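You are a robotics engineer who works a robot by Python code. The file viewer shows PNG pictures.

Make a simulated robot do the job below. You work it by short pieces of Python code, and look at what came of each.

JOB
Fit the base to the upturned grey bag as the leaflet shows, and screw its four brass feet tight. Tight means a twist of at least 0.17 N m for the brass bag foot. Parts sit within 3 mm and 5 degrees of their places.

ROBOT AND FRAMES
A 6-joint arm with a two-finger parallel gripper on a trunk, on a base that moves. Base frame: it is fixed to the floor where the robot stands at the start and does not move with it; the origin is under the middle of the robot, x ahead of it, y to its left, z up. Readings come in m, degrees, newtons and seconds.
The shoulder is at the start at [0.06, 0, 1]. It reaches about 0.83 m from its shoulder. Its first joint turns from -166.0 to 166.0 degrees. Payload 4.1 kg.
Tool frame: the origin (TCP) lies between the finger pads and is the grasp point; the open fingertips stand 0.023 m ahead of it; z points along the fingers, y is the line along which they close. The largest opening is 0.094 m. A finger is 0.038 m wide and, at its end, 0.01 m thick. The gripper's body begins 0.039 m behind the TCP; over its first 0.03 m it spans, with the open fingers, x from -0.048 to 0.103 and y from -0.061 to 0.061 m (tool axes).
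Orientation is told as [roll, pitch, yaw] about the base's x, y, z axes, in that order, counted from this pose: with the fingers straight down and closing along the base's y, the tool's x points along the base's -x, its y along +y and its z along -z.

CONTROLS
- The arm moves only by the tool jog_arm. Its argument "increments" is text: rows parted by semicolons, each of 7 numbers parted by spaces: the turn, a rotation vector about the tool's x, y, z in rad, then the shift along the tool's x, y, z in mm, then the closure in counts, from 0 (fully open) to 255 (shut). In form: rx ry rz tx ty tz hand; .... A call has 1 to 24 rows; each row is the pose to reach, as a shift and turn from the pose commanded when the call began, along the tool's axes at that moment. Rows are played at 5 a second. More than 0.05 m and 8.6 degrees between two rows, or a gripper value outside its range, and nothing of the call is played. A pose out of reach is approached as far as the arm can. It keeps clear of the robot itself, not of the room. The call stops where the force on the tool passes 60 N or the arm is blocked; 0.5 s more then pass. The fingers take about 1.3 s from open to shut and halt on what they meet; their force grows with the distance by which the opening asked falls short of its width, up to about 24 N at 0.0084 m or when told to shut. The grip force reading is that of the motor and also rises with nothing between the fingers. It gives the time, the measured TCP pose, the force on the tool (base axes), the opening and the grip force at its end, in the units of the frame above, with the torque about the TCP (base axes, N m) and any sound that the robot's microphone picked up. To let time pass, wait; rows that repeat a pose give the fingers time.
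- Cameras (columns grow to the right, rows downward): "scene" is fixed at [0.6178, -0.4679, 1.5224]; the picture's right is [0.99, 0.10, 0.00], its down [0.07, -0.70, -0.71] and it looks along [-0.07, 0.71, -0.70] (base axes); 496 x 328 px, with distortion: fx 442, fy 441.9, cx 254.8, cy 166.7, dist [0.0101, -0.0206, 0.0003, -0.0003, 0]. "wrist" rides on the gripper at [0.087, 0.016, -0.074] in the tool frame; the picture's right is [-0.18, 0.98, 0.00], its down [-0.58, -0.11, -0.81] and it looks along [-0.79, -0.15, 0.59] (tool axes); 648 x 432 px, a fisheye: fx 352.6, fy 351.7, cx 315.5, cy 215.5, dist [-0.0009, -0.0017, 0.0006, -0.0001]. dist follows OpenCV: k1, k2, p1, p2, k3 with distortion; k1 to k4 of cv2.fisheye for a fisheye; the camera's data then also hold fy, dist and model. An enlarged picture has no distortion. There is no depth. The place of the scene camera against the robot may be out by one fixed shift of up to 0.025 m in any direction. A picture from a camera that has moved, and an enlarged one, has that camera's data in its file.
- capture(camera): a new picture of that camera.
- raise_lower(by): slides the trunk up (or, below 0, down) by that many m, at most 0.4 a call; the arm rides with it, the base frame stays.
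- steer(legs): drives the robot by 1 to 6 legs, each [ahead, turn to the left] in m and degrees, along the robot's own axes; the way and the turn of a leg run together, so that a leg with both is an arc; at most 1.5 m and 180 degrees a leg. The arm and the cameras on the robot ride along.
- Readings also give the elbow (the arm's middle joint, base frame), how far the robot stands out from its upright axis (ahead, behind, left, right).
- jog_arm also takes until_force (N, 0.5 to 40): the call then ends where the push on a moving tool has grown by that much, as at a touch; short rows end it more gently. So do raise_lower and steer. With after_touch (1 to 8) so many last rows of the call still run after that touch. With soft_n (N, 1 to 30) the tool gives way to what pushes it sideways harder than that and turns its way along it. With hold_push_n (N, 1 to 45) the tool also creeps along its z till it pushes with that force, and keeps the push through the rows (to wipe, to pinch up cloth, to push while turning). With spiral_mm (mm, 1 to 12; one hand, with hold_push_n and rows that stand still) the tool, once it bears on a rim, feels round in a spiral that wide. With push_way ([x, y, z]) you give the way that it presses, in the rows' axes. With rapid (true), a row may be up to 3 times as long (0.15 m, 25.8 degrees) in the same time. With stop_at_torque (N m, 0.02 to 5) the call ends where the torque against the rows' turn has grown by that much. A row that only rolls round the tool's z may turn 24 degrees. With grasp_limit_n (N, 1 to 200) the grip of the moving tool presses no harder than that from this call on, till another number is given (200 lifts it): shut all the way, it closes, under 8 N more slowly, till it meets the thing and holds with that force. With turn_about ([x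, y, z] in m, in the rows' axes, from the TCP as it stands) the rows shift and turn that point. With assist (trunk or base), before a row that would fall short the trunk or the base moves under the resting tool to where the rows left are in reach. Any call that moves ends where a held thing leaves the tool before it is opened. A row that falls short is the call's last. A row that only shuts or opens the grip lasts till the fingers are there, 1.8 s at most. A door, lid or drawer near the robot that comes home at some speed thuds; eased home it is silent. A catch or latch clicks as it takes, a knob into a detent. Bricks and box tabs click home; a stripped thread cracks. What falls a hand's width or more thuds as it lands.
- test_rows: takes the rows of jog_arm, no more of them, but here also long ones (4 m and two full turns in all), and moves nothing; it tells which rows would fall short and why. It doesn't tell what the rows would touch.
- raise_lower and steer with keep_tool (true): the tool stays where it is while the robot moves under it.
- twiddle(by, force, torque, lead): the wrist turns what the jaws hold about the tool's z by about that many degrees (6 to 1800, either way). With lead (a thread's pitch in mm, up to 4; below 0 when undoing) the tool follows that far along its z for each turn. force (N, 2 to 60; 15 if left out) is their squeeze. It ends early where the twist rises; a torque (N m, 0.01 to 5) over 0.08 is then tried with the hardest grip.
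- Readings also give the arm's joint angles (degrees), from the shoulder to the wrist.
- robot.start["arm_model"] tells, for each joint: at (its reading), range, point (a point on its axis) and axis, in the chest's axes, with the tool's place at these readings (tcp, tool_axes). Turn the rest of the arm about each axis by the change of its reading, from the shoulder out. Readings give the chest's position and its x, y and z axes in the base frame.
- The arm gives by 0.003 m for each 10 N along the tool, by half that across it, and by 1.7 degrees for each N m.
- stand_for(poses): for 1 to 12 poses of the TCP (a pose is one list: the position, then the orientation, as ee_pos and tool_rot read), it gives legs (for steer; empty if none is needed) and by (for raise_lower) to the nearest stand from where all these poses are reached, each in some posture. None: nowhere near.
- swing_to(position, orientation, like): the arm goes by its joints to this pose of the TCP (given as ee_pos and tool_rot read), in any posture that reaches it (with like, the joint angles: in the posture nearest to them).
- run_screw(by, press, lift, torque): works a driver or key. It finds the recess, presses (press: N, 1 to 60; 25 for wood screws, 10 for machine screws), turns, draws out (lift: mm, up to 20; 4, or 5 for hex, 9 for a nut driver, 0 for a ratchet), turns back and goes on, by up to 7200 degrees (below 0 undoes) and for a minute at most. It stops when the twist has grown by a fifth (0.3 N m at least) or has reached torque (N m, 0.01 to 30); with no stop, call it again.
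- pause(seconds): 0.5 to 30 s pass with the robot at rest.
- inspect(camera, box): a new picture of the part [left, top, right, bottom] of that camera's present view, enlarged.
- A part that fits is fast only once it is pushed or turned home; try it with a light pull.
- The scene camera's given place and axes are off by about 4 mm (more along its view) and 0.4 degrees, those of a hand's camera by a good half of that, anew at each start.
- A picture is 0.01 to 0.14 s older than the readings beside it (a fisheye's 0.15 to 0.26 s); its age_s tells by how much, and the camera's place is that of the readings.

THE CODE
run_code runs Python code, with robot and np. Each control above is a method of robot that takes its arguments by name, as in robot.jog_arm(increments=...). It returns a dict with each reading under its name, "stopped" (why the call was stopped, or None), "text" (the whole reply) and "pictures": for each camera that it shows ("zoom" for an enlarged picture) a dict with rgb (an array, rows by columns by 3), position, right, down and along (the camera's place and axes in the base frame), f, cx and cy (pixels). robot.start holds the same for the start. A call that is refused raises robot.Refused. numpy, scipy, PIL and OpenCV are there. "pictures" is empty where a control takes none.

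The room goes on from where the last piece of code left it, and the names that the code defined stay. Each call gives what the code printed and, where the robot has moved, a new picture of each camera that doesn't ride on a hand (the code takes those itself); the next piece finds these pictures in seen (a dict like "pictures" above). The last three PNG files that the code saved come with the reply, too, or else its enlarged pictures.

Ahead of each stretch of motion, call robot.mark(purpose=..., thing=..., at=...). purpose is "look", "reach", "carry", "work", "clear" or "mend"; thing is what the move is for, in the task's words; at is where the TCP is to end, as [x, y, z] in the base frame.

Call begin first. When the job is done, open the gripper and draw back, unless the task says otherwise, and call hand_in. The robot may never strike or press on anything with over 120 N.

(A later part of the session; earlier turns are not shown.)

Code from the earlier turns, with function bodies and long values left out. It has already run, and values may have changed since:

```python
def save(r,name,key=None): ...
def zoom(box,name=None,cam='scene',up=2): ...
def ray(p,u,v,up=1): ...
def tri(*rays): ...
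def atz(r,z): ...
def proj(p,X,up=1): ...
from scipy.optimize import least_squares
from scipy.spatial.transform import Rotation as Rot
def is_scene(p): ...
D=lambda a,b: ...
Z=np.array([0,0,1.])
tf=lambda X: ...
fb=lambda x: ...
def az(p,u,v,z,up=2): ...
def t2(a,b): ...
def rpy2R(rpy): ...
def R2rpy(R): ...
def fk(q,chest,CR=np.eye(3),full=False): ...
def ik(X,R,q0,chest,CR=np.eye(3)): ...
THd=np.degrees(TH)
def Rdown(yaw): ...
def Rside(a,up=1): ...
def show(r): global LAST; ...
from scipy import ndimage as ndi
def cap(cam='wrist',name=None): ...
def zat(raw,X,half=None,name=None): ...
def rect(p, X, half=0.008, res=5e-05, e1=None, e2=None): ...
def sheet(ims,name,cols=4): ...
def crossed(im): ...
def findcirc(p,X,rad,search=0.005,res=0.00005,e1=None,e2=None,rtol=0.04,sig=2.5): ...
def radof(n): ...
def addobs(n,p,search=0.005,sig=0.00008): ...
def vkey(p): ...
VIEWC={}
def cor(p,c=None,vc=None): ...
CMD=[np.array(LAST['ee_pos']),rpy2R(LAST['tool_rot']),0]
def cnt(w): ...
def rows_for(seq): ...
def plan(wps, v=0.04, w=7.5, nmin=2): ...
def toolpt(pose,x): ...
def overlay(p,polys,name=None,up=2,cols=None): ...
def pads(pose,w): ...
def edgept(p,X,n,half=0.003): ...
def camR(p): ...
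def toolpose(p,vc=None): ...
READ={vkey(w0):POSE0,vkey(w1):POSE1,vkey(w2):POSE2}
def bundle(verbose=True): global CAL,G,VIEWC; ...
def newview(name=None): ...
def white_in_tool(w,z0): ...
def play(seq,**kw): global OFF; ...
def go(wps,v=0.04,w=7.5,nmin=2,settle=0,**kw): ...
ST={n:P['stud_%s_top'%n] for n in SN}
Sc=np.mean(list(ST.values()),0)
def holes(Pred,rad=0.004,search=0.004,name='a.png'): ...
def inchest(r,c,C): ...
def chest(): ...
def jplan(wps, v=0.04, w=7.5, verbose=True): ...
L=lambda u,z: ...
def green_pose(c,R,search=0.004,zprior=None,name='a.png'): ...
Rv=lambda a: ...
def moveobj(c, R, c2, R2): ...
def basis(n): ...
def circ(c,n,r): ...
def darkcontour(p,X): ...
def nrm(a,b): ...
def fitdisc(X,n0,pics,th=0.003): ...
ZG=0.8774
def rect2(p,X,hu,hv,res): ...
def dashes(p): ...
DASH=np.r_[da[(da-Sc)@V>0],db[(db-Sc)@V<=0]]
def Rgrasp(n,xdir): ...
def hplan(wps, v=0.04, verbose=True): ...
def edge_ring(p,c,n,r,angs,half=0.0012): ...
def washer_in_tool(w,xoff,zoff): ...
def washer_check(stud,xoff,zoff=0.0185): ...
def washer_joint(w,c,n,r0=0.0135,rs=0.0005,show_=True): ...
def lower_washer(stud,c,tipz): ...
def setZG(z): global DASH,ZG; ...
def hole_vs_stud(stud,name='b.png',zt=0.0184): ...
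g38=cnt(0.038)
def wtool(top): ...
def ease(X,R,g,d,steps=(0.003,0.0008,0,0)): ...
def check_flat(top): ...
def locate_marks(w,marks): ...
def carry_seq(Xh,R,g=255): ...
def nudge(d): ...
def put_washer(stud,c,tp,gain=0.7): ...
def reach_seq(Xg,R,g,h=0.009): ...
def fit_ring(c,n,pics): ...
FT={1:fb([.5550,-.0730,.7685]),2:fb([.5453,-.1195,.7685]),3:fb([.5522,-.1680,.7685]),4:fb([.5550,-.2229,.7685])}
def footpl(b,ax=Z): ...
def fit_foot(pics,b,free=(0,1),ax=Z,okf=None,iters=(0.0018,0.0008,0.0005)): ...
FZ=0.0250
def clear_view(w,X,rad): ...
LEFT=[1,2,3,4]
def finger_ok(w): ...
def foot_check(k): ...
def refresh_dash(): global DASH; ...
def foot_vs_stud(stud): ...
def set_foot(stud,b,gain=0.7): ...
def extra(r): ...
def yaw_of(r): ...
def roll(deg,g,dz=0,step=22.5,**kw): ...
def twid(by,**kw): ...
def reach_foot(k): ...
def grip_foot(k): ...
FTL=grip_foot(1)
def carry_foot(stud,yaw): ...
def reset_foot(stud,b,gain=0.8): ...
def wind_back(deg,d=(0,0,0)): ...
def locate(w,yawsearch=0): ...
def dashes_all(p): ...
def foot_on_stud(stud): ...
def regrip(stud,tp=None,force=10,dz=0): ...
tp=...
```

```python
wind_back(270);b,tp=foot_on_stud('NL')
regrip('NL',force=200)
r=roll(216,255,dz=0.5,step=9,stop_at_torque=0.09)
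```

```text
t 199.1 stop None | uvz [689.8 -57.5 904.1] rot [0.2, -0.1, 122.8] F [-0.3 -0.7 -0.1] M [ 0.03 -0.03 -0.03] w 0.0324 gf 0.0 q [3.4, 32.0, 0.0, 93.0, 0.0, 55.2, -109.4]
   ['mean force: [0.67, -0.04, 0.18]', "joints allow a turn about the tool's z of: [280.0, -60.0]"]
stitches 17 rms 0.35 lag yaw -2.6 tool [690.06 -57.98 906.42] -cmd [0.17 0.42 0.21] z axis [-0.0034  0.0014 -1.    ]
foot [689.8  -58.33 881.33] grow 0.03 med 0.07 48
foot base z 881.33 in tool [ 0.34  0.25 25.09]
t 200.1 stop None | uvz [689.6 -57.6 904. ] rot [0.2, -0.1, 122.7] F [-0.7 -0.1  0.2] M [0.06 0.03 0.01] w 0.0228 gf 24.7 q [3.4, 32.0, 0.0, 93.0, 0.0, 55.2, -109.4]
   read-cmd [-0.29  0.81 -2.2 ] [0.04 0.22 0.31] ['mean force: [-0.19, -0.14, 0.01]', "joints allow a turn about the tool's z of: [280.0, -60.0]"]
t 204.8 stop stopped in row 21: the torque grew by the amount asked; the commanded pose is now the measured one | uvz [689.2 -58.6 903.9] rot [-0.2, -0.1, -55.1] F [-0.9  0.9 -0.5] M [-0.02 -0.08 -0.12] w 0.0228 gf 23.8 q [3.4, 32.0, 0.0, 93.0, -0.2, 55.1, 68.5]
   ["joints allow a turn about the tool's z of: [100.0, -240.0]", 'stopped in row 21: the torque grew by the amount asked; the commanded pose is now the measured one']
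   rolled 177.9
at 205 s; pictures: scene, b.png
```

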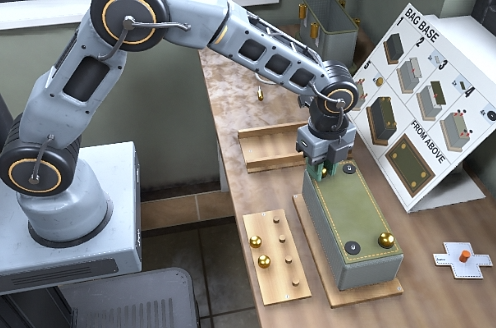

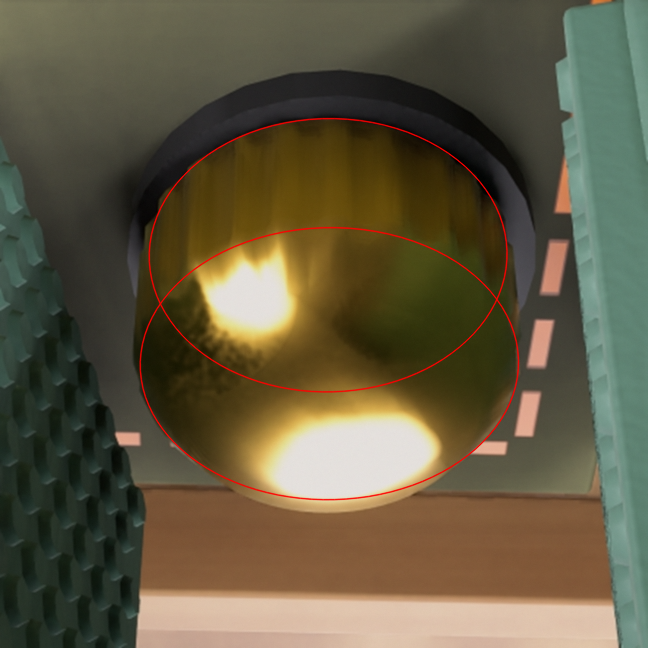

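```python
r=roll(10,255,step=2,stop_at_torque=0.45)
```

```text
t 206.0 stop None | uvz [689.1 -58.5 903.8] rot [-0.2, -0.1, -64.7] F [-0.4 -0.3  0.5] M [ 0.02 -0.02  0.06] w 0.023 gf 23.6 q [3.4, 32.0, 0.0, 93.1, -0.1, 55.1, 78.2]
   ["joints allow a turn about the tool's z of: [90.0, -250.0]"]
   rolled 9.7
at 206 s; pictures: scene
```

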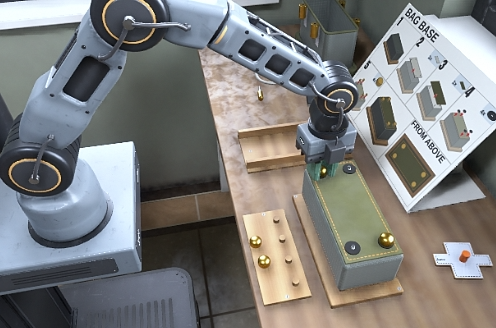

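```python
r=roll(12,255,step=2,stop_at_torque=0.3)
```

```text
t 207.6 stop None | uvz [689.1 -58.5 903.8] rot [-0.1, 0.1, -76.9] F [-0.3  0.5 -0.3] M [ 0.   -0.03  0.14] w 0.0221 gf 24.2 q [3.4, 31.9, 0.0, 93.1, 0.0, 55.0, 90.2]
   ["joints allow a turn about the tool's z of: [80.0, -260.0]"]
   rolled 12.0
at 208 s; pictures: scene
```

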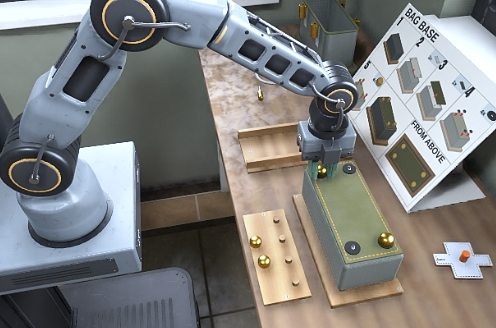

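```python
w=newview();fa=zat(w,ST['NL'],45)
r=roll(14,255,step=2,stop_at_torque=0.25)
w=newview();fb_=zat(w,ST['NL'],45);sheet([fa['rgb'],fb_['rgb']],'a.png')
```

```text
t 209.2 stop None | uvz [689.  -58.5 903.8] rot [-0.2, 0.0, -90.3] F [-0.8  0.  -0.1] M [ 0.02 -0.04  0.26] w 0.0221 gf 24.5 q [3.4, 31.9, 0.0, 93.2, 0.0, 55.0, 103.6]
   ["joints allow a turn about the tool's z of: [60.0, -270.0]"]
   rolled 13.4
at 209 s; pictures: scene, a.png
```

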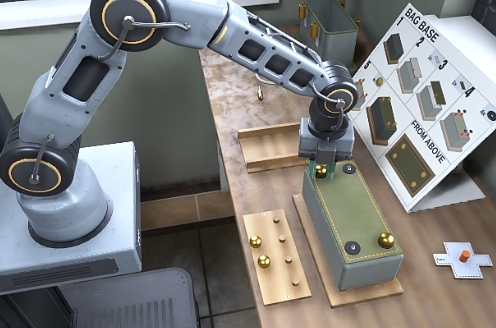

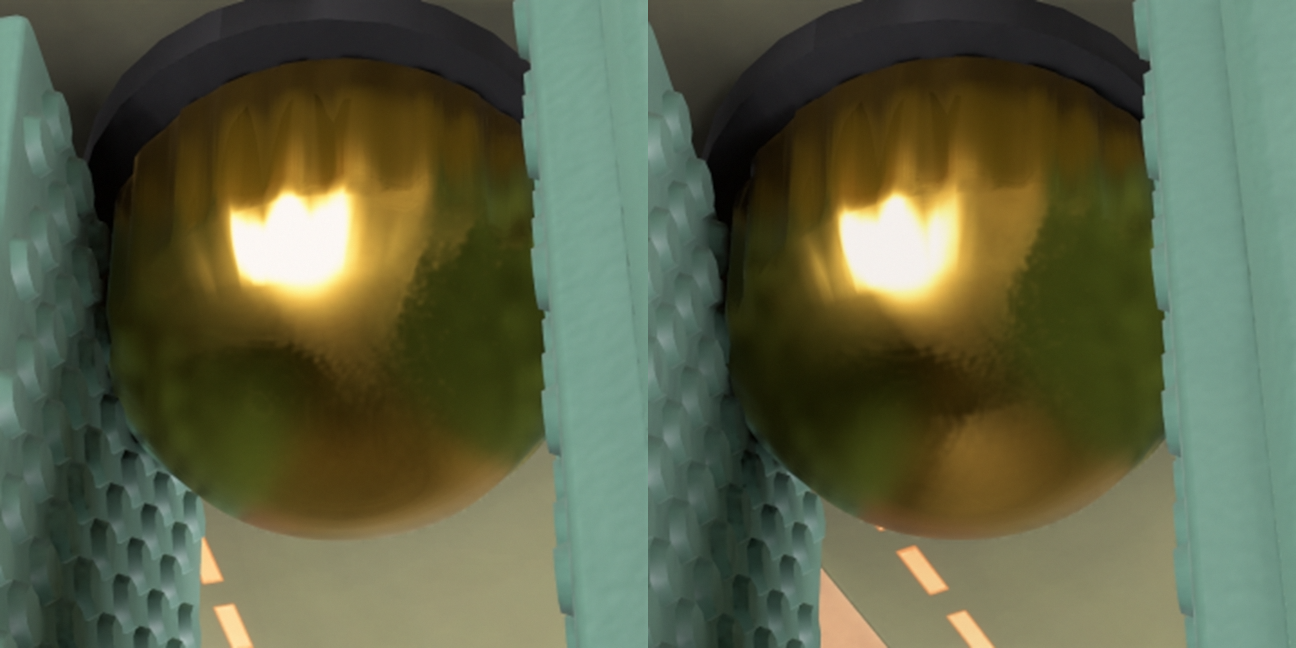

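```python
def release_foot(stud):
    robot.mark(purpose='clear',thing='brass foot',at=list(CMD[0]+Z*0.026))
    r=robot.jog_arm(increments='0 0 0 0 0 0 %d'%g38);show(r);extra(r)
    CMD[:]=[np.r_[ST[stud][:2],r['ee_pos'][2]+0.0017],rpy2R(r['tool_rot']),g38]
release_foot('NL')
def reach_foot(k):
    Xg=FT[k]+Z*FZ;c0=CMD[0].copy();a=tf(c0);b=tf(Xg);top=a[2]+0.045;R=Rdown(90);qq=LAST['joint angles'][6]+LAST['joint angles'][0];y0=(R2rpy(CMD[1])[2]-THd+qq+180)%360-180-qq
    Ry=lambda f:Rdown(y0+(90-y0)*f)
    wps=[(c0+Z*0.026,Ry(0.1),g38),(fb([a[0]-0.035,a[1]*0.85+b[1]*0.15,top]),Ry(0.28),g38),(fb([0.60,a[1]*0.35+b[1]*0.65,top-0.025]),Ry(0.62),g38),(Xg+Z*0.05,R,g38),(Xg+Z*0.021,R,g38)]
    return plan(wps,v=0.035)+ease(Xg+Z*0.012,R,g38,Z),y0
seq,y0=reach_foot(2);print(y0,len(seq))
for row in('0 0 -0.39 0 0 -10 152','0 0 -0.39 20 20 -10 152'):
    try: print(robot.test_rows(increments=row)['text'])
    except robot.Refused as e: print(e)
```

```text
t 209.9 stop None | uvz [689.  -58.4 903.7] rot [0.0, 0.0, -90.9] F [ 1.1 -0.2  0.2] M [-0.02 -0.02  0.  ] w 0.038 gf 0.1 q [3.4, 31.9, 0.0, 93.2, 0.0, 55.0, 104.1]
   ['mean force: [-0.26, -0.01, -0.01]', "joints allow a turn about the tool's z of: [60.0, -270.0]"]
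-108.28535544402376 33
every row is in reach
every row is in reach
at 210 s; pictures: scene
```

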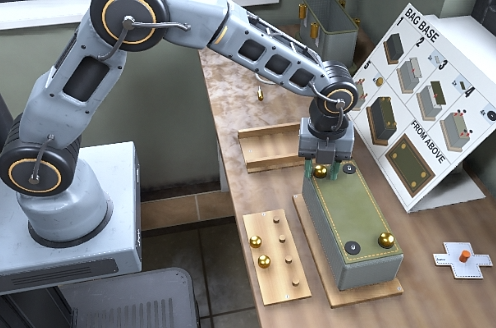

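```python
def yaw_now():
    qq=LAST['joint angles'][6]+LAST['joint angles'][0];return (R2rpy(CMD[1])[2]-THd+qq+180)%360-180-qq
def rollpath(wps,yaw,g,v=0.03,skip=0):
    seq=plan([(X,None,g) for X in wps],v=v);n=len(seq);tot=yaw_now()-yaw
    sp=np.minimum(1,np.minimum(np.arange(1,n+1)-skip,np.arange(n,0,-1))/2.2).clip(0);f=np.cumsum(sp)/sp.sum()
    return [(X,CMD[1]@Rot.from_euler('z',tot*a,degrees=True).as_matrix(),g) for (X,_,_),a in zip(seq,f)]
def reach_foot(k):
    Xg=FT[k]+Z*FZ;c0=CMD[0].copy();a=tf(c0);b=tf(Xg);top=a[2]+0.045
    seq=rollpath([c0+Z*0.026,fb([a[0]-0.035,a[1]*0.85+b[1]*0.15,top]),fb([0.60,a[1]*0.35+b[1]*0.65,top-0.025]),Xg+Z*0.05,Xg+Z*0.021],90,g38,v=0.024)
    seq+=ease(Xg+Z*0.012,seq[-1][1],g38,Z);print(len(seq))
    robot.mark(purpose='reach',thing='brass foot',at=list(Xg));play(seq);return foot_check(k)
try: t=reach_foot(2)
except robot.Refused as e: print('refused',e)
```

```text
17
refused row 2 steps farther than a row can; nothing moved
at 210 s; pictures: scene
```

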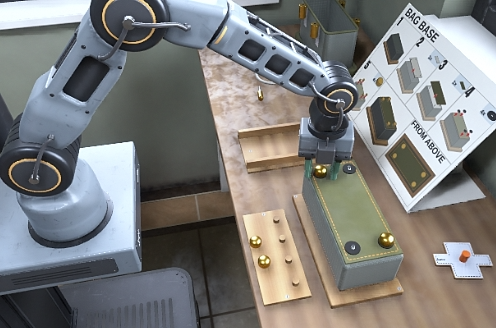

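```python
def reach_foot(k,yaw=90):
    Xg=FT[k]+Z*FZ;c0=CMD[0].copy();a=tf(c0);b=tf(Xg);top=a[2]+0.045;v=0.035
    while True:
        seq=rollpath([c0+Z*0.026,fb([a[0]-0.035,a[1]*0.85+b[1]*0.15,top]),fb([0.60,a[1]*0.35+b[1]*0.65,top-0.025]),Xg+Z*0.05,Xg+Z*0.018],yaw,g38,v=v)
        if max(np.degrees(Rot.from_matrix(p[1].T@q[1]).magnitude()) for p,q in zip(seq,seq[1:]))<8.45: break
        v*=0.96
    seq+=ease(Xg+Z*0.012,Rdown(yaw),g38,Z);print(len(seq))
    robot.mark(purpose='reach',thing='brass foot',at=list(Xg));play(seq);return foot_check(k)
t=reach_foot(2,65)
```

```text
26
t 215.8 stop None | uvz [ 545.8 -120.8  805.7] rot [0.0, 0.2, 82.4] F [ 0.1 -0.7  0.5] M [ 0.01 -0.01 -0.01] w 0.038 gf 0.0 q [14.9, 26.3, 0.0, 126.0, -0.5, 27.8, -80.1]
   read-cmd [ 0.19 -1.09 -0.55] [-0.18  0.08  0.01] ["joints allow a turn about the tool's z of: [250.0, -90.0]"]
foot [ 545.36 -119.39  769.25] grow -0.14 med 0.05 48
foot [ 551.81 -167.21  769.25] grow -0.17 med 0.1 48
res [ 0.3  0.2 -0.2 -0.4  0.2  0.1  0.3  0.1 -0.8  0. ] tool [ 545.63 -120.14  807.69] -cmd [-0.01 -0.42  1.44] foot base in tool [-0.42  0.14 38.44]
at 216 s; pictures: scene, a.png, b.png
```

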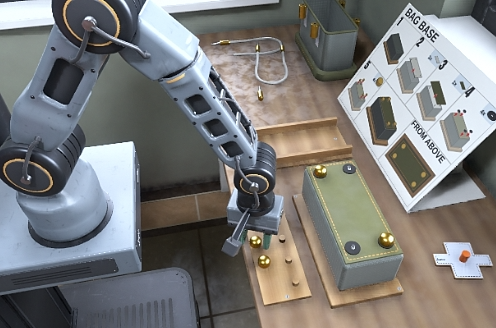

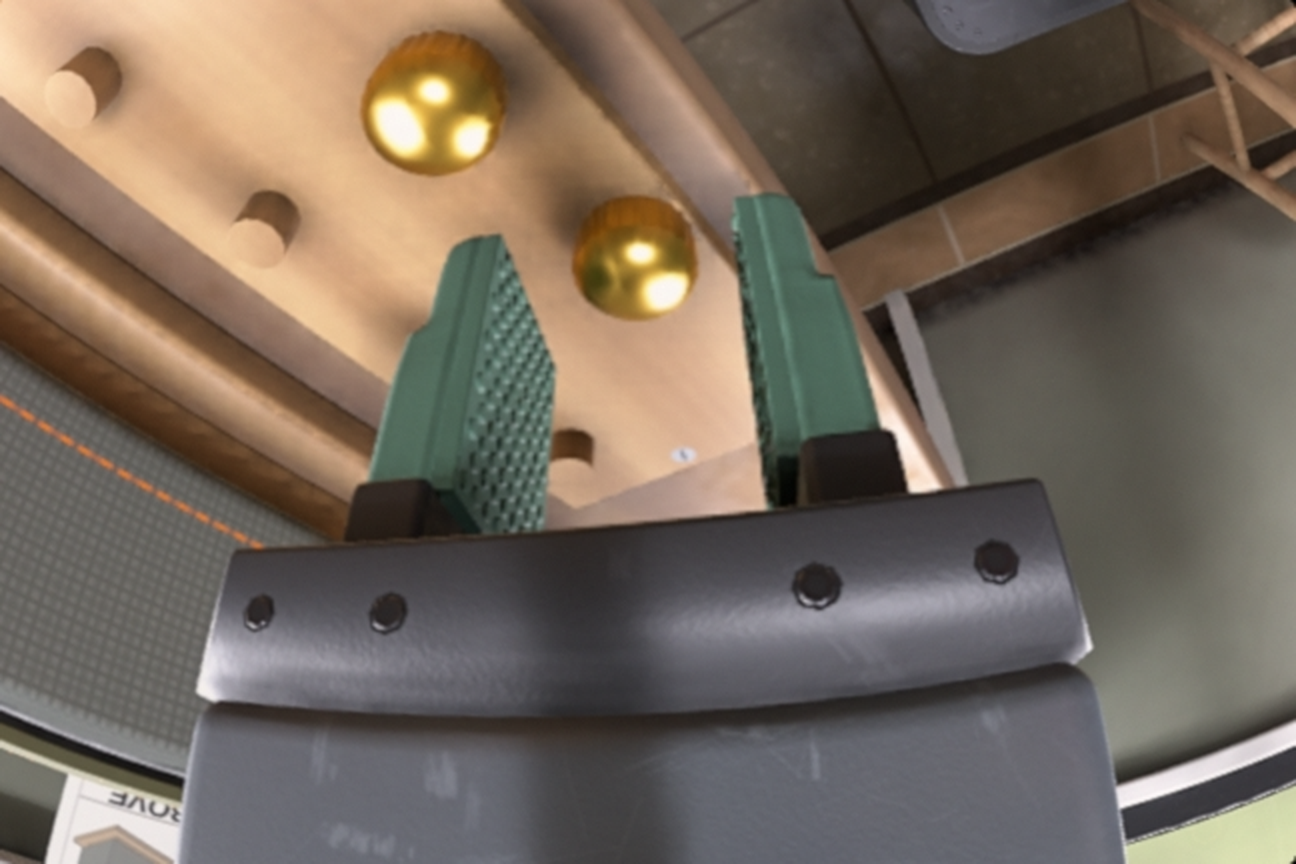

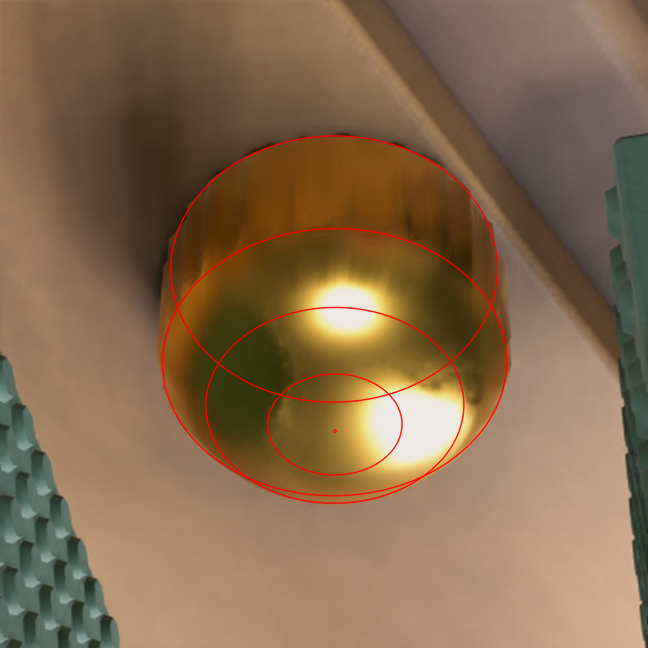

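```python
def grip_foot(k):
    tp=toolpose(newview());d=tp[0]-Z*0.0006-CMD[0];CMD[0]=CMD[0]+d*[0.5,0.5,1]
    r=go([(FT[k]+Z*FZ,None,None)],v=0.005,until_force=3);assert not r['stopped']
    r=play([(CMD[0],CMD[1],255)],grasp_limit_n=20);assert 0.021<r['gripper_width']<0.0245
    return foot_check(k)
def carry_foot(stud,yaw):
    R=Rdown(yaw);Xh=ST[stud]+Z*0.002-R@FTL;c0=CMD[0].copy();a=tf(c0);b=tf(Xh);top=b[2]+0.025;y0=yaw_now();Ry=lambda f:Rdown(y0+(yaw-y0)*f)
    wps=[(c0+Z*0.022,None,255),(fb([a[0]+0.025,a[1]*0.85+b[1]*0.15,0.88]),Ry(0.25),255),(fb([0.63,(a[1]+b[1])/2,top-0.002+0.008*(b[0]>0.72)]),Ry(0.55),255)]
    if b[0]>0.72: wps.append((fb([0.685,a[1]*0.25+b[1]*0.75,top+0.014]),Ry(0.75),255))
    wps+=[(fb([b[0]-0.014,b[1],top]),Ry(0.95),255),(Xh+Z*0.008,R,255)]
    seq=plan(wps,v=0.033)+ease(Xh,R,255,Z)
    tx=robot.test_rows(increments=rows_for(seq))['text'];print(len(seq),tx);assert tx.startswith('every')
    robot.mark(purpose='carry',thing='brass foot',at=list(Xh-Z*0.0045));play(seq);return foot_vs_stud(stud)
FTL=grip_foot(2);assert np.linalg.norm(FTL-[0,0,0.025])<0.0015
LEFT.remove(2);refresh_dash()
b,tp=carry_foot('FL',150)
```

```text
t 217.1 stop None | uvz [ 545.8 -119.3  793. ] rot [0.0, 0.2, 82.4] F [-0.4 -0.1  0.4] M [0.   0.01 0.01] w 0.038 gf 0.1 q [14.8, 28.3, 0.0, 125.7, -0.5, 26.0, -80.0]
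   read-cmd [ 0.13  0.39 -1.25] [-0.18  0.08  0.01] ["joints allow a turn about the tool's z of: [250.0, -90.0]"]
t 218.3 stop None | uvz [ 545.8 -119.3  792.8] rot [0.0, 0.2, 82.4] F [ 0.9 -0.5  0.4] M [ 0.   -0.02  0.02] w 0.0228 gf 17.9 q [14.8, 28.4, 0.0, 125.7, -0.5, 26.0, -80.0]
   read-cmd [ 0.13  0.39 -1.45] [-0.18  0.08  0.01] ['mean force: [-0.15, -0.06, 0.15]', "joints allow a turn about the tool's z of: [250.0, -90.0]"]
foot [ 544.5  -119.7   769.25] grow -0.09 med 0.05 25
foot [ 550.89 -167.71  769.25] grow -0.05 med 0.1 48
res [-0.6  0.2  0.1 -0.1  1.5 -0.3 -0.5  0.2] tool [ 545.91 -119.72  794.39] -cmd [0.27 0.   0.14] foot base in tool [ 0.04 -0.03 25.14]
panel moved [-0.01 -0.02  0.01] 81
18 every row is in reach
t 222.0 stop None | uvz [750.1 -57.8 912. ] rot [0.4, 0.2, 167.3] F [ 0.8  0.2 -0.8] M [0.   0.   0.02] w 0.0228 gf 17.6 q [2.8, 41.7, 0.0, 75.0, -0.3, 63.2, -153.2]
   read-cmd [ 0.4   0.54 -2.27] [-0.45  0.03 -0.09] ["joints allow a turn about the tool's z of: [320.0, -20.0]"]
stitches 24 rms 0.32 lag yaw 0.1 tool [749.93 -57.56 913.91] -cmd [ 0.22  0.74 -0.36] z axis [-0.0035 -0.0033 -1.    ]
foot [749.85 -57.66 888.77] grow 0.05 med 0.02 26
foot base - stud top [0.1  0.65 1.64] shift in hand [-0.03  0.03  0.  ]
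at 222 s; pictures: scene, a.png, b.png
```

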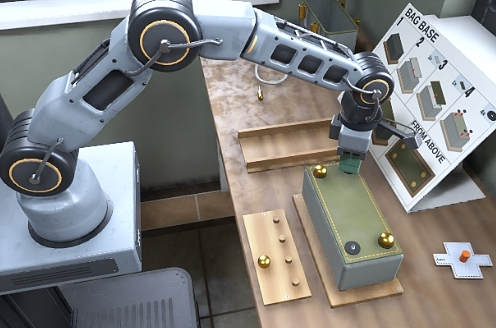

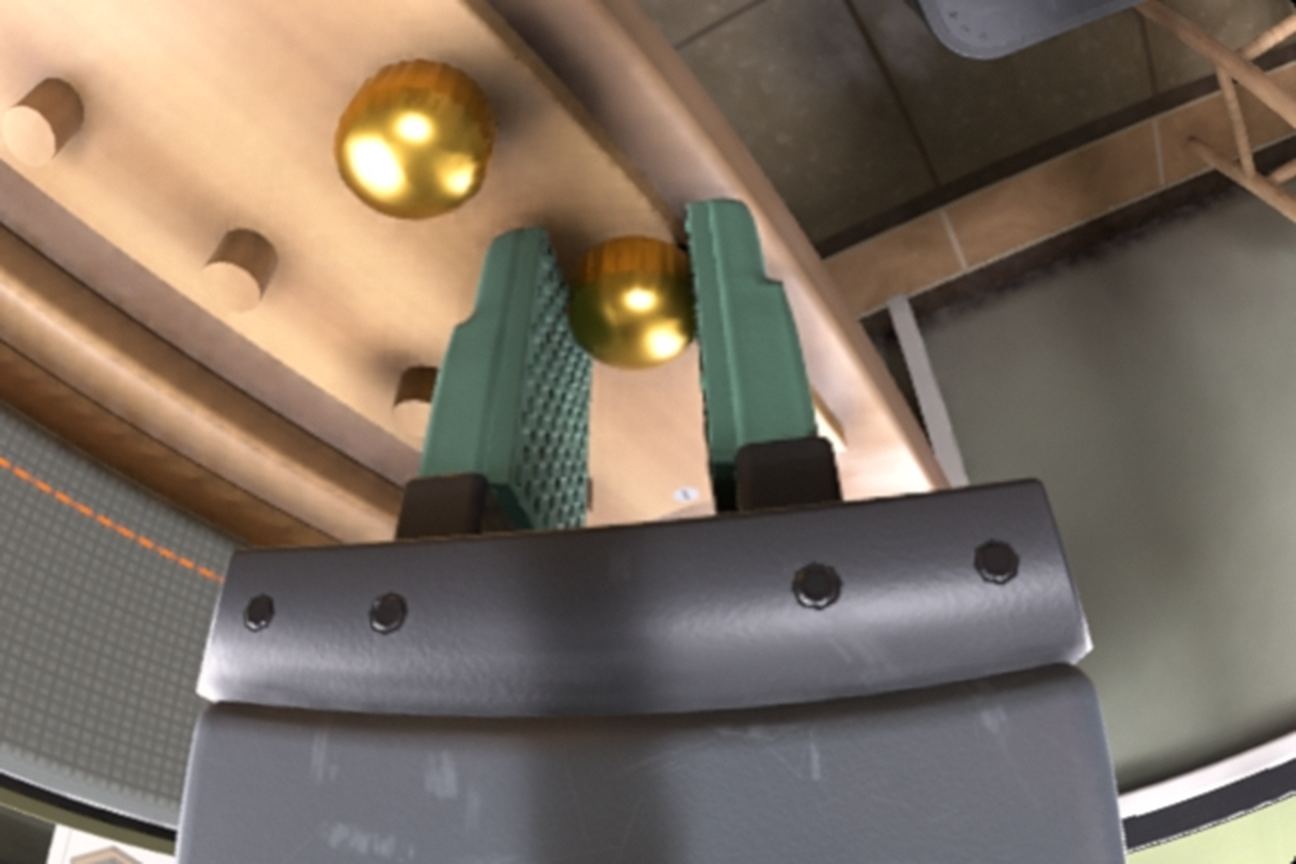

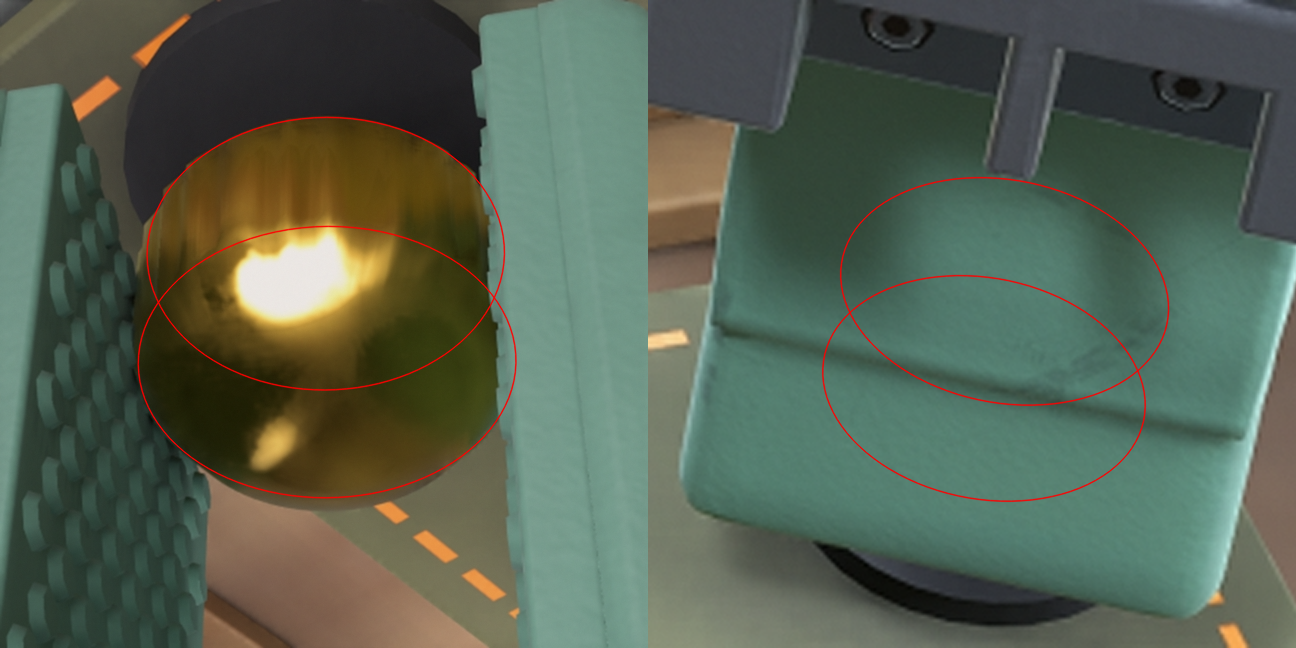

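```python
def set_foot(stud,d):
    d=fb([d[0]*1e-3,d[1]*1e-3,0]);c0=CMD[0].copy()
    r=go([(c0+d-Z*0.0007,None,None),(c0+d-Z*0.0075,None,None)],v=0.0018,until_force=4)
    return foot_vs_stud(stud)
b,tp=set_foot('FL',(-0.1,-0.15))
```

```text
t 223.6 stop stopped in row 6: the force on the tool changed by as much as was asked; the commanded pose now lies on the row's line, as far along as the tool got | uvz [750.5 -58.1 908.7] rot [0.2, 0.1, 167.2] F [-0.2  0.2  0.6] M [-0.02  0.02  0.  ] w 0.0227 gf 17.7 q [2.9, 42.0, 0.0, 75.3, -0.3, 62.8, -153.2]
["joints allow a turn about the tool's z of: [320.0, -10.0]", "stopped in row 6: the force on the tool changed by as much as was asked; the commanded pose now lies on the row's line, as far along as the tool got"]
   cmd now [749.6043 -58.4567 910.9815]
stitches 26 rms 0.34 lag yaw 0.0 tool [749.76 -58.04 909.72] -cmd [ 0.15  0.42 -1.26] z axis [-0.0033 -0.0033 -1.    ]
foot [749.78 -58.2  884.58] grow 0.01 med 0.03 26
foot base - stud top [ 0.03  0.1  -2.55] shift in hand [0.1  0.05 0.  ]
at 224 s; pictures: scene, b.png
```

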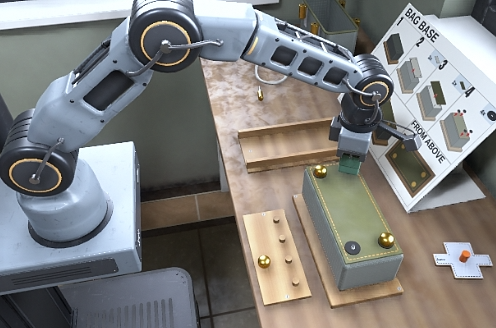

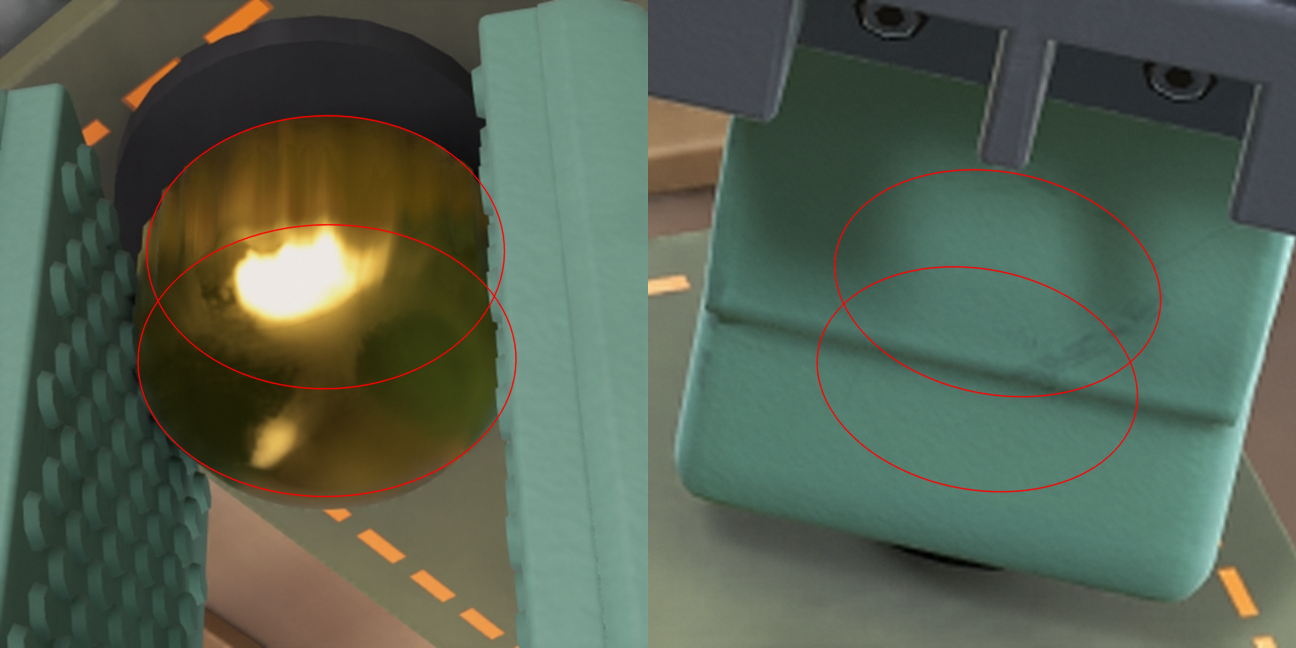

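```python
def run_down(stud,deg=315):
    robot.mark(purpose='work',thing='brass foot',at=list(np.r_[ST[stud][:2],0.9058]))
    r=roll(deg,255,hold_push_n=4,stop_at_torque=0.15);assert not r['stopped']
    wind_back(deg,(0,0,1.6));b,tp=foot_on_stud(stud);assert 0.8832<b[2]<0.8843
    CMD[0]=tp[0].copy()
    for i in range(3):
        if i==0: regrip(stud,None,dz=float(np.clip((b[2]+0.0252-tp[0][2])*1e3,-1,1)))
        else: regrip(stud)
        r=roll(deg,255,dz=deg/360,stop_at_torque=0.1);assert not r['stopped']
        wind_back(deg);b,tp=foot_on_stud(stud)
        if b[2]<0.8817: break
    return b,tp
b,tp=run_down('FL')
```

```text
t 227.1 stop None | uvz [749.8 -58.2 908. ] rot [-0.1, -0.1, -147.9] F [0.3 1.7 2.8] M [-0.03  0.03  0.  ] w 0.0222 gf 16.9 q [3.0, 42.2, 0.0, 75.1, 0.0, 62.9, 161.6]
   ["joints allow a turn about the tool's z of: [10.0, -330.0]"]
   rolled 314.8
t 230.9 stop None | uvz [749.6 -58.5 908.1] rot [0.2, 0.1, 167.3] F [ 0.1 -0.3  0.1] M [ 0.03 -0.01  0.  ] w 0.0323 gf 0.2 q [3.0, 42.0, 0.0, 75.4, -0.1, 62.6, -153.6]
   ['mean force: [-0.2, -0.2, -0.19]', "joints allow a turn about the tool's z of: [320.0, -10.0]"]
stitches 27 rms 0.44 lag yaw -2.2 tool [749.78 -58.43 908.67] -cmd [ 0.18  0.03 -3.92] z axis [-0.002  0.    -1.   ]
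foot [749.75 -58.3  883.78] grow 0.03 med 0.08 48
foot base z 883.78 in tool [-0.05 -0.11 24.89]
t 232.3 stop None | uvz [749.6 -58.3 907.9] rot [0.1, 0.1, 167.3] F [-0.   2.3 -0.5] M [ 0.03 -0.02  0.02] w 0.0229 gf 9.0 q [3.0, 42.0, 0.0, 75.4, 0.0, 62.5, -153.7]
   read-cmd [-0.14  0.18 -1.08] [-0.14 -0.04 -0.09] ["joints allow a turn about the tool's z of: [320.0, -10.0]"]
t 235.6 stop None | uvz [749.4 -57.9 906.9] rot [-0.2, -0.3, -147.9] F [0.3 2.3 0.6] M [ 0.02 -0.01 -0.02] w 0.0229 gf 9.0 q [3.0, 42.3, 0.0, 74.9, 0.1, 63.1, 161.6]
   ["joints allow a turn about the tool's z of: [10.0, -330.0]"]
   rolled 315.3
t 239.3 stop None | uvz [749.7 -57.7 907. ] rot [0.6, -0.2, 167.6] F [0.3 0.  0.3] M [ 0.03 -0.02  0.04] w 0.032 gf 0.0 q [2.8, 42.4, 0.0, 74.8, -0.4, 63.2, -153.4]
   ['mean force: [0.02, 0.31, -0.43]', "joints allow a turn about the tool's z of: [320.0, -10.0]"]
stitches 27 rms 0.38 lag yaw -2.2 tool [750.08 -58.2  908.04] -cmd [ 0.3   0.23 -0.06] z axis [-0.0067 -0.0031 -1.    ]
foot [749.75 -58.3  882.9 ] grow 0.04 med 0.11 48
foot base z 882.9 in tool [-0.12  0.11 25.15]
t 240.5 stop None | uvz [749.5 -58.  906.9] rot [0.1, -0.5, 167.4] F [ 0.3 -0.5  0.1] M [-0.02 -0.    0.04] w 0.0236 gf 8.2 q [3.0, 42.4, 0.0, 74.9, 0.1, 63.1, -153.8]
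   read-cmd [-0.27  0.43 -1.2 ] [0.16 0.48 0.02] ['mean force: [-0.19, 0.17, 0.07]', "joints allow a turn about the tool's z of: [320.0, -10.0]"]
t 243.7 stop None | uvz [751.1 -58.6 904.7] rot [-0.1, -0.6, -147.7] F [ 0.2  0.3 -0.6] M [ 0.04 -0.03 -0.01] w 0.0236 gf 7.8 q [2.9, 42.4, 0.0, 75.0, -0.1, 63.0, 161.5]
   ["joints allow a turn about the tool's z of: [10.0, -330.0]"]
   rolled 315.3
t 247.7 stop None | uvz [749.2 -59.2 905.2] rot [0.2, 0.0, 167.5] F [0.2 0.7 0.1] M [0.01 0.01 0.  ] w 0.0323 gf 0.0 q [3.0, 42.2, 0.0, 75.2, -0.3, 62.6, -153.6]
   ['mean force: [0.25, 0.21, 0.19]', "joints allow a turn about the tool's z of: [320.0, -10.0]"]
stitches 29 rms 0.45 lag yaw -0.2 tool [749.92 -58.95 907.38] -cmd [ 0.14 -0.52  0.15] z axis [-0.0045 -0.0019 -1.    ]
foot [749.75 -58.3  882.01] grow 0.02 med 0.09 48
foot base z 882.01 in tool [-0.4  -0.57 25.37]
t 249.0 stop None | uvz [750.4 -58.5 905.8] rot [0.2, 0.1, 167.5] F [0.3 0.6 0.3] M [-0.02 -0.    0.01] w 0.0235 gf 9.0 q [2.9, 42.3, 0.0, 75.2, -0.2, 62.6, -153.6]
   read-cmd [ 0.62 -0.06 -1.43] [-0.22  0.01  0.11] ['mean force: [0.42, 0.39, 0.01]', "joints allow a turn about the tool's z of: [320.0, -10.0]"]
t 252.3 stop None | uvz [750.8 -58.8 905.6] rot [-0.1, -0.1, -147.9] F [0.1 1.9 0.9] M [ 0.02 -0.01  0.02] w 0.0223 gf 9.0 q [3.0, 42.5, 0.0, 75.0, 0.1, 62.8, 161.6]
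   ["joints allow a turn about the tool's z of: [10.0, -330.0]"]
   rolled 315.2
t 256.2 stop None | uvz [750.6 -59.  905.5] rot [0.2, 0.1, 167.5] F [ 0.4 -0.7 -0.5] M [-0.02  0.03  0.03] w 0.0327 gf 0.2 q [2.9, 42.3, 0.0, 75.3, -0.2, 62.4, -153.6]
   ['mean force: [-0.13, 0.09, -0.62]', "joints allow a turn about the tool's z of: [320.0, -10.0]"]
stitches 27 rms 0.41 lag yaw -2.4 tool [750.06 -58.26 906.29] -cmd [ 0.28  0.17 -0.06] z axis [-0.0032 -0.0006 -1.    ]
foot [749.75 -58.3  881.19] grow 0.02 med 0.1 48
foot base z 881.19 in tool [-0.18  0.14 25.1 ]
at 256 s; pictures: scene, b.png
```

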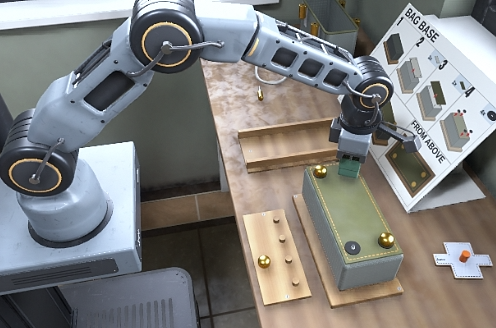

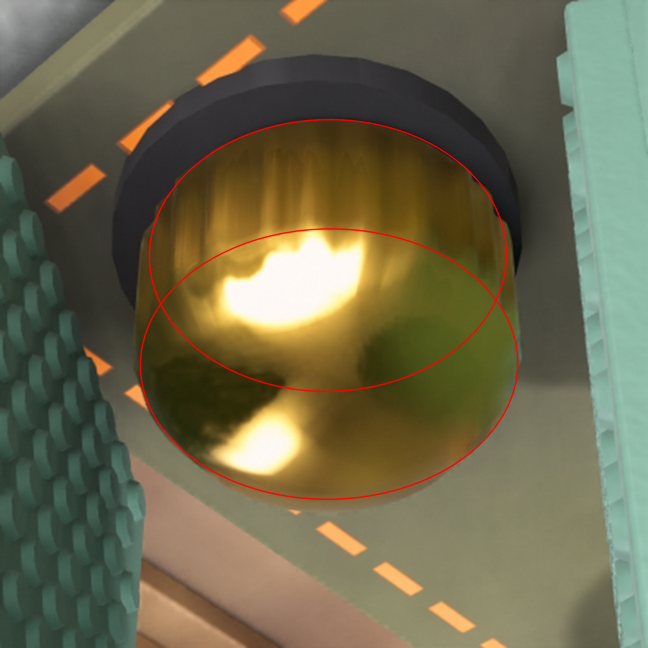

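```python
def turn(angles,stop=0.3):
    q0=LAST['joint angles'][6]
    r=robot.jog_arm(increments='; '.join('0 0 %.5f 0 0 %.3f 255'%(np.radians(a),a/360*0.9) for a in angles),stop_at_torque=stop);show(r);extra(r)
    a=r['joint angles'][6]-q0;print('   rolled',round(a,1));CMD[1]=CMD[1]@Rot.from_euler('z',a if r['stopped'] else angles[-1],degrees=True).as_matrix();CMD[0]=CMD[0]-Z*a/360*0.9e-3;return r
regrip('FL',force=200)
r=turn([15,37,59,81,103,123,140,153,163,171,177,182,186,189,191])
```

```text
t 257.2 stop None | uvz [750.6 -59.1 905.4] rot [0.2, 0.1, 167.5] F [-0.8  0.   0.2] M [ 0.06 -0.04  0.03] w 0.0227 gf 23.9 q [3.0, 42.3, 0.0, 75.4, -0.1, 62.3, -153.6]
   read-cmd [ 0.85 -0.66 -0.95] [-0.22  0.01  0.11] ['mean force: [0.2, -0.1, -0.12]', "joints allow a turn about the tool's z of: [320.0, -10.0]"]
t 260.5 stop None | uvz [748.8 -57.6 904.5] rot [-0.2, 0.2, -23.5] F [-0.3  1.7 -0.5] M [ 0.02 -0.03  0.1 ] w 0.0225 gf 24.1 q [3.0, 42.4, 0.0, 75.2, 0.1, 62.6, 37.1]
   ["joints allow a turn about the tool's z of: [130.0, -210.0]"]
   rolled 190.7
at 260 s; pictures: scene
```

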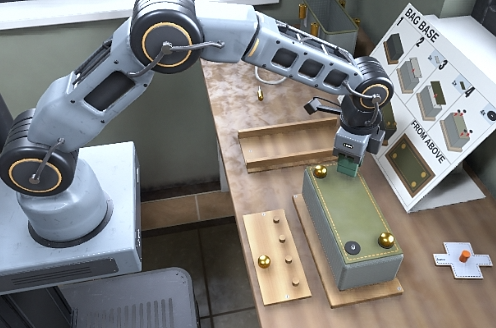

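```python
r=turn([3,6,9,12,14,16,18],0.25)
```

```text
t 262.1 stop None | uvz [751.5 -58.1 905.4] rot [0.0, -0.1, -41.1] F [ 1.1 -0.5  0.4] M [-0.02 -0.04  0.17] w 0.0234 gf 24.0 q [3.0, 42.3, 0.0, 75.3, -0.1, 62.3, 55.0]
   ["joints allow a turn about the tool's z of: [110.0, -220.0]"]
   rolled 17.9
at 262 s; pictures: scene
```

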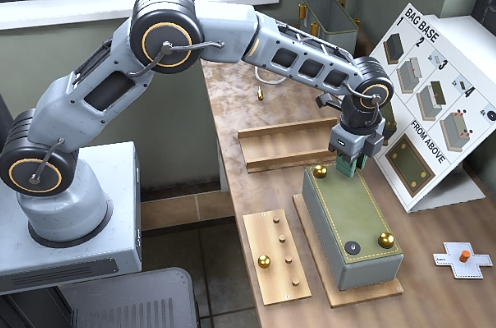

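```python
w=newview();fa=zoom([270,105,360,195],None,'wrist')
r=turn([2,4,6,8,10,12],0.25)
w=newview();fb_=zoom([270,105,360,195],None,'wrist');sheet([fa['rgb'],fb_['rgb']],'a.png')
```

```text
t 263.5 stop None | uvz [751.2 -57.9 905.4] rot [0.0, -0.1, -53.6] F [-0.2 -0.7 -0.1] M [0.01 0.01 0.03] w 0.0225 gf 23.9 q [3.0, 42.3, 0.0, 75.4, -0.2, 62.3, 67.4]
   ["joints allow a turn about the tool's z of: [100.0, -240.0]"]
   rolled 12.4
at 263 s; pictures: scene, a.png
```

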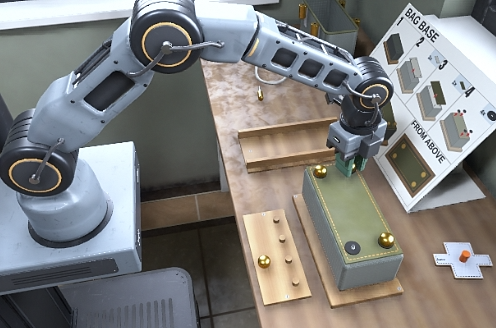

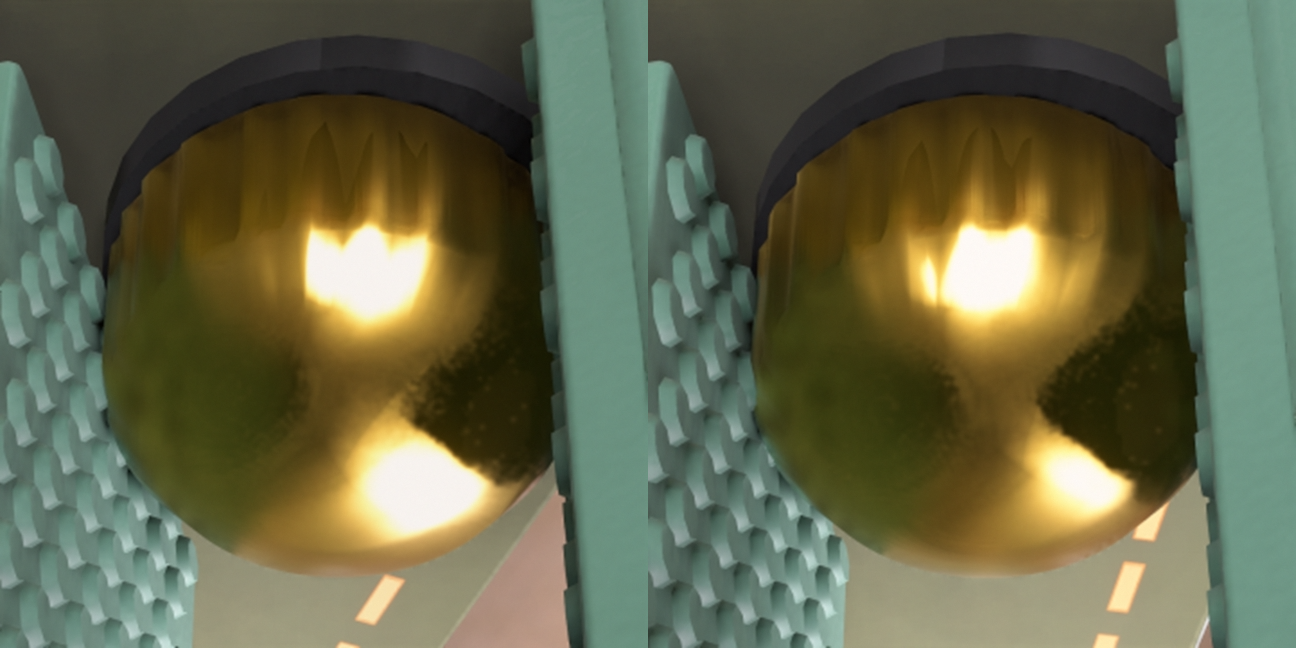

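```python
r=turn([2,4,6,8],0.4)
w=newview();fc=zoom([270,105,360,195],None,'wrist');sheet([fb_['rgb'],fc['rgb']],'a.png')
```

```text
t 264.5 stop None | uvz [751.2 -57.8 905.4] rot [-0.1, -0.1, -61.1] F [-0.6 -0.1  0.1] M [ 0.02 -0.02  0.23] w 0.0223 gf 23.2 q [2.9, 42.3, 0.0, 75.4, -0.2, 62.3, 75.0]
   ["joints allow a turn about the tool's z of: [90.0, -240.0]"]
   rolled 7.6
at 264 s; pictures: scene, a.png
```

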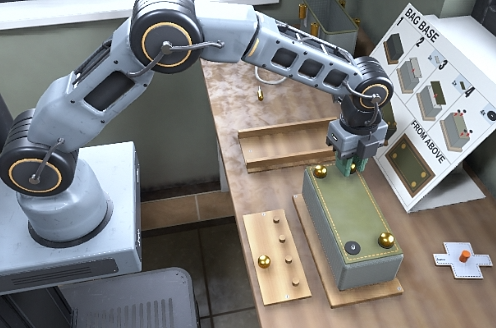

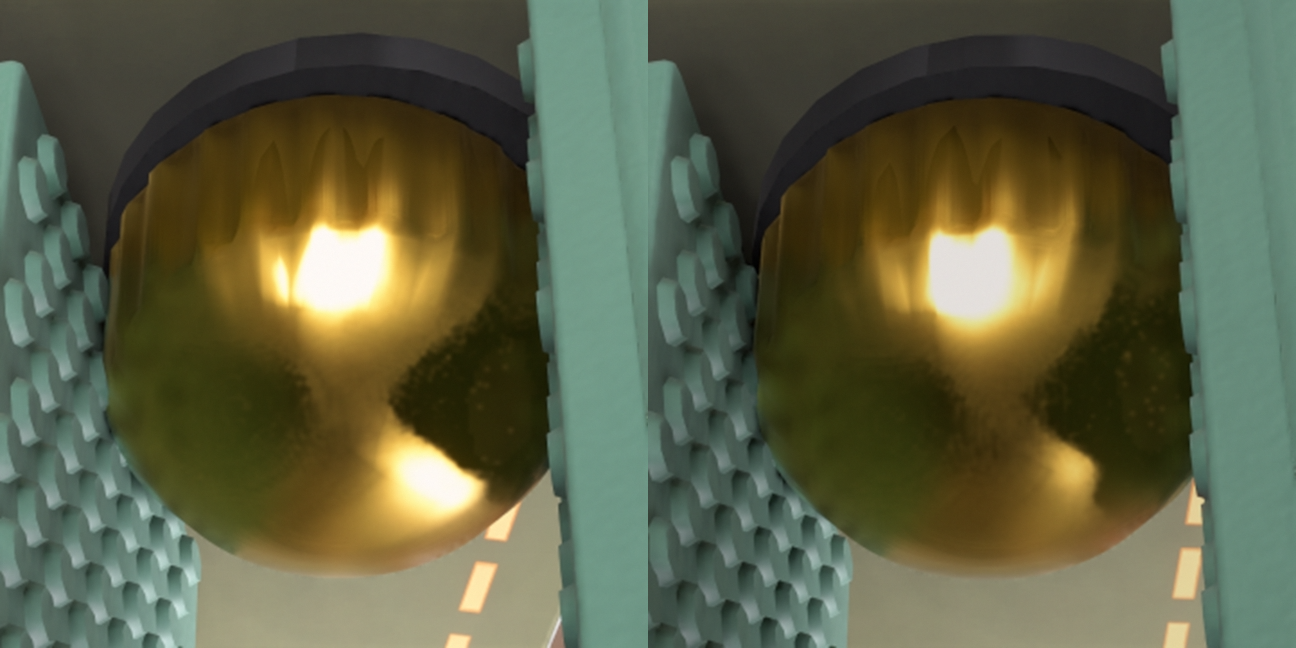

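```python
release_foot('FL')
t=reach_foot(3,65)
```

```text
t 265.2 stop None | uvz [751.2 -57.7 905.3] rot [0.0, -0.1, -61.7] F [-0.2 -0.7 -0.7] M [ 0.01 -0.03  0.01] w 0.0379 gf 0.1 q [2.9, 42.3, 0.0, 75.4, -0.2, 62.3, 75.5]
   ['mean force: [-0.21, -0.32, -0.12]', "joints allow a turn about the tool's z of: [90.0, -240.0]"]
23
t 269.9 stop None | uvz [ 552.2 -167.9  804.6] rot [0.2, 0.1, 82.6] F [ 0.4  0.6 -0.1] M [ 0.01 -0.01  0.  ] w 0.0379 gf 0.1 q [21.6, 29.0, 0.0, 121.0, -0.1, 30.2, -87.4]
   read-cmd [-0.17  0.42 -1.65] [-0.01  0.22  0.21] ["joints allow a turn about the tool's z of: [260.0, -80.0]"]
foot [ 552.68 -168.12  769.25] grow 0.03 med 0.07 48
res [-0.8 -0.2 -0.2 -0.1  0.8  0.1  0.1  0.3] tool [ 552.84 -168.35  806.71] -cmd [ 0.5  -0.08  0.46] foot base in tool [ 0.22  0.39 37.46]
at 270 s; pictures: scene, a.png, b.png
```

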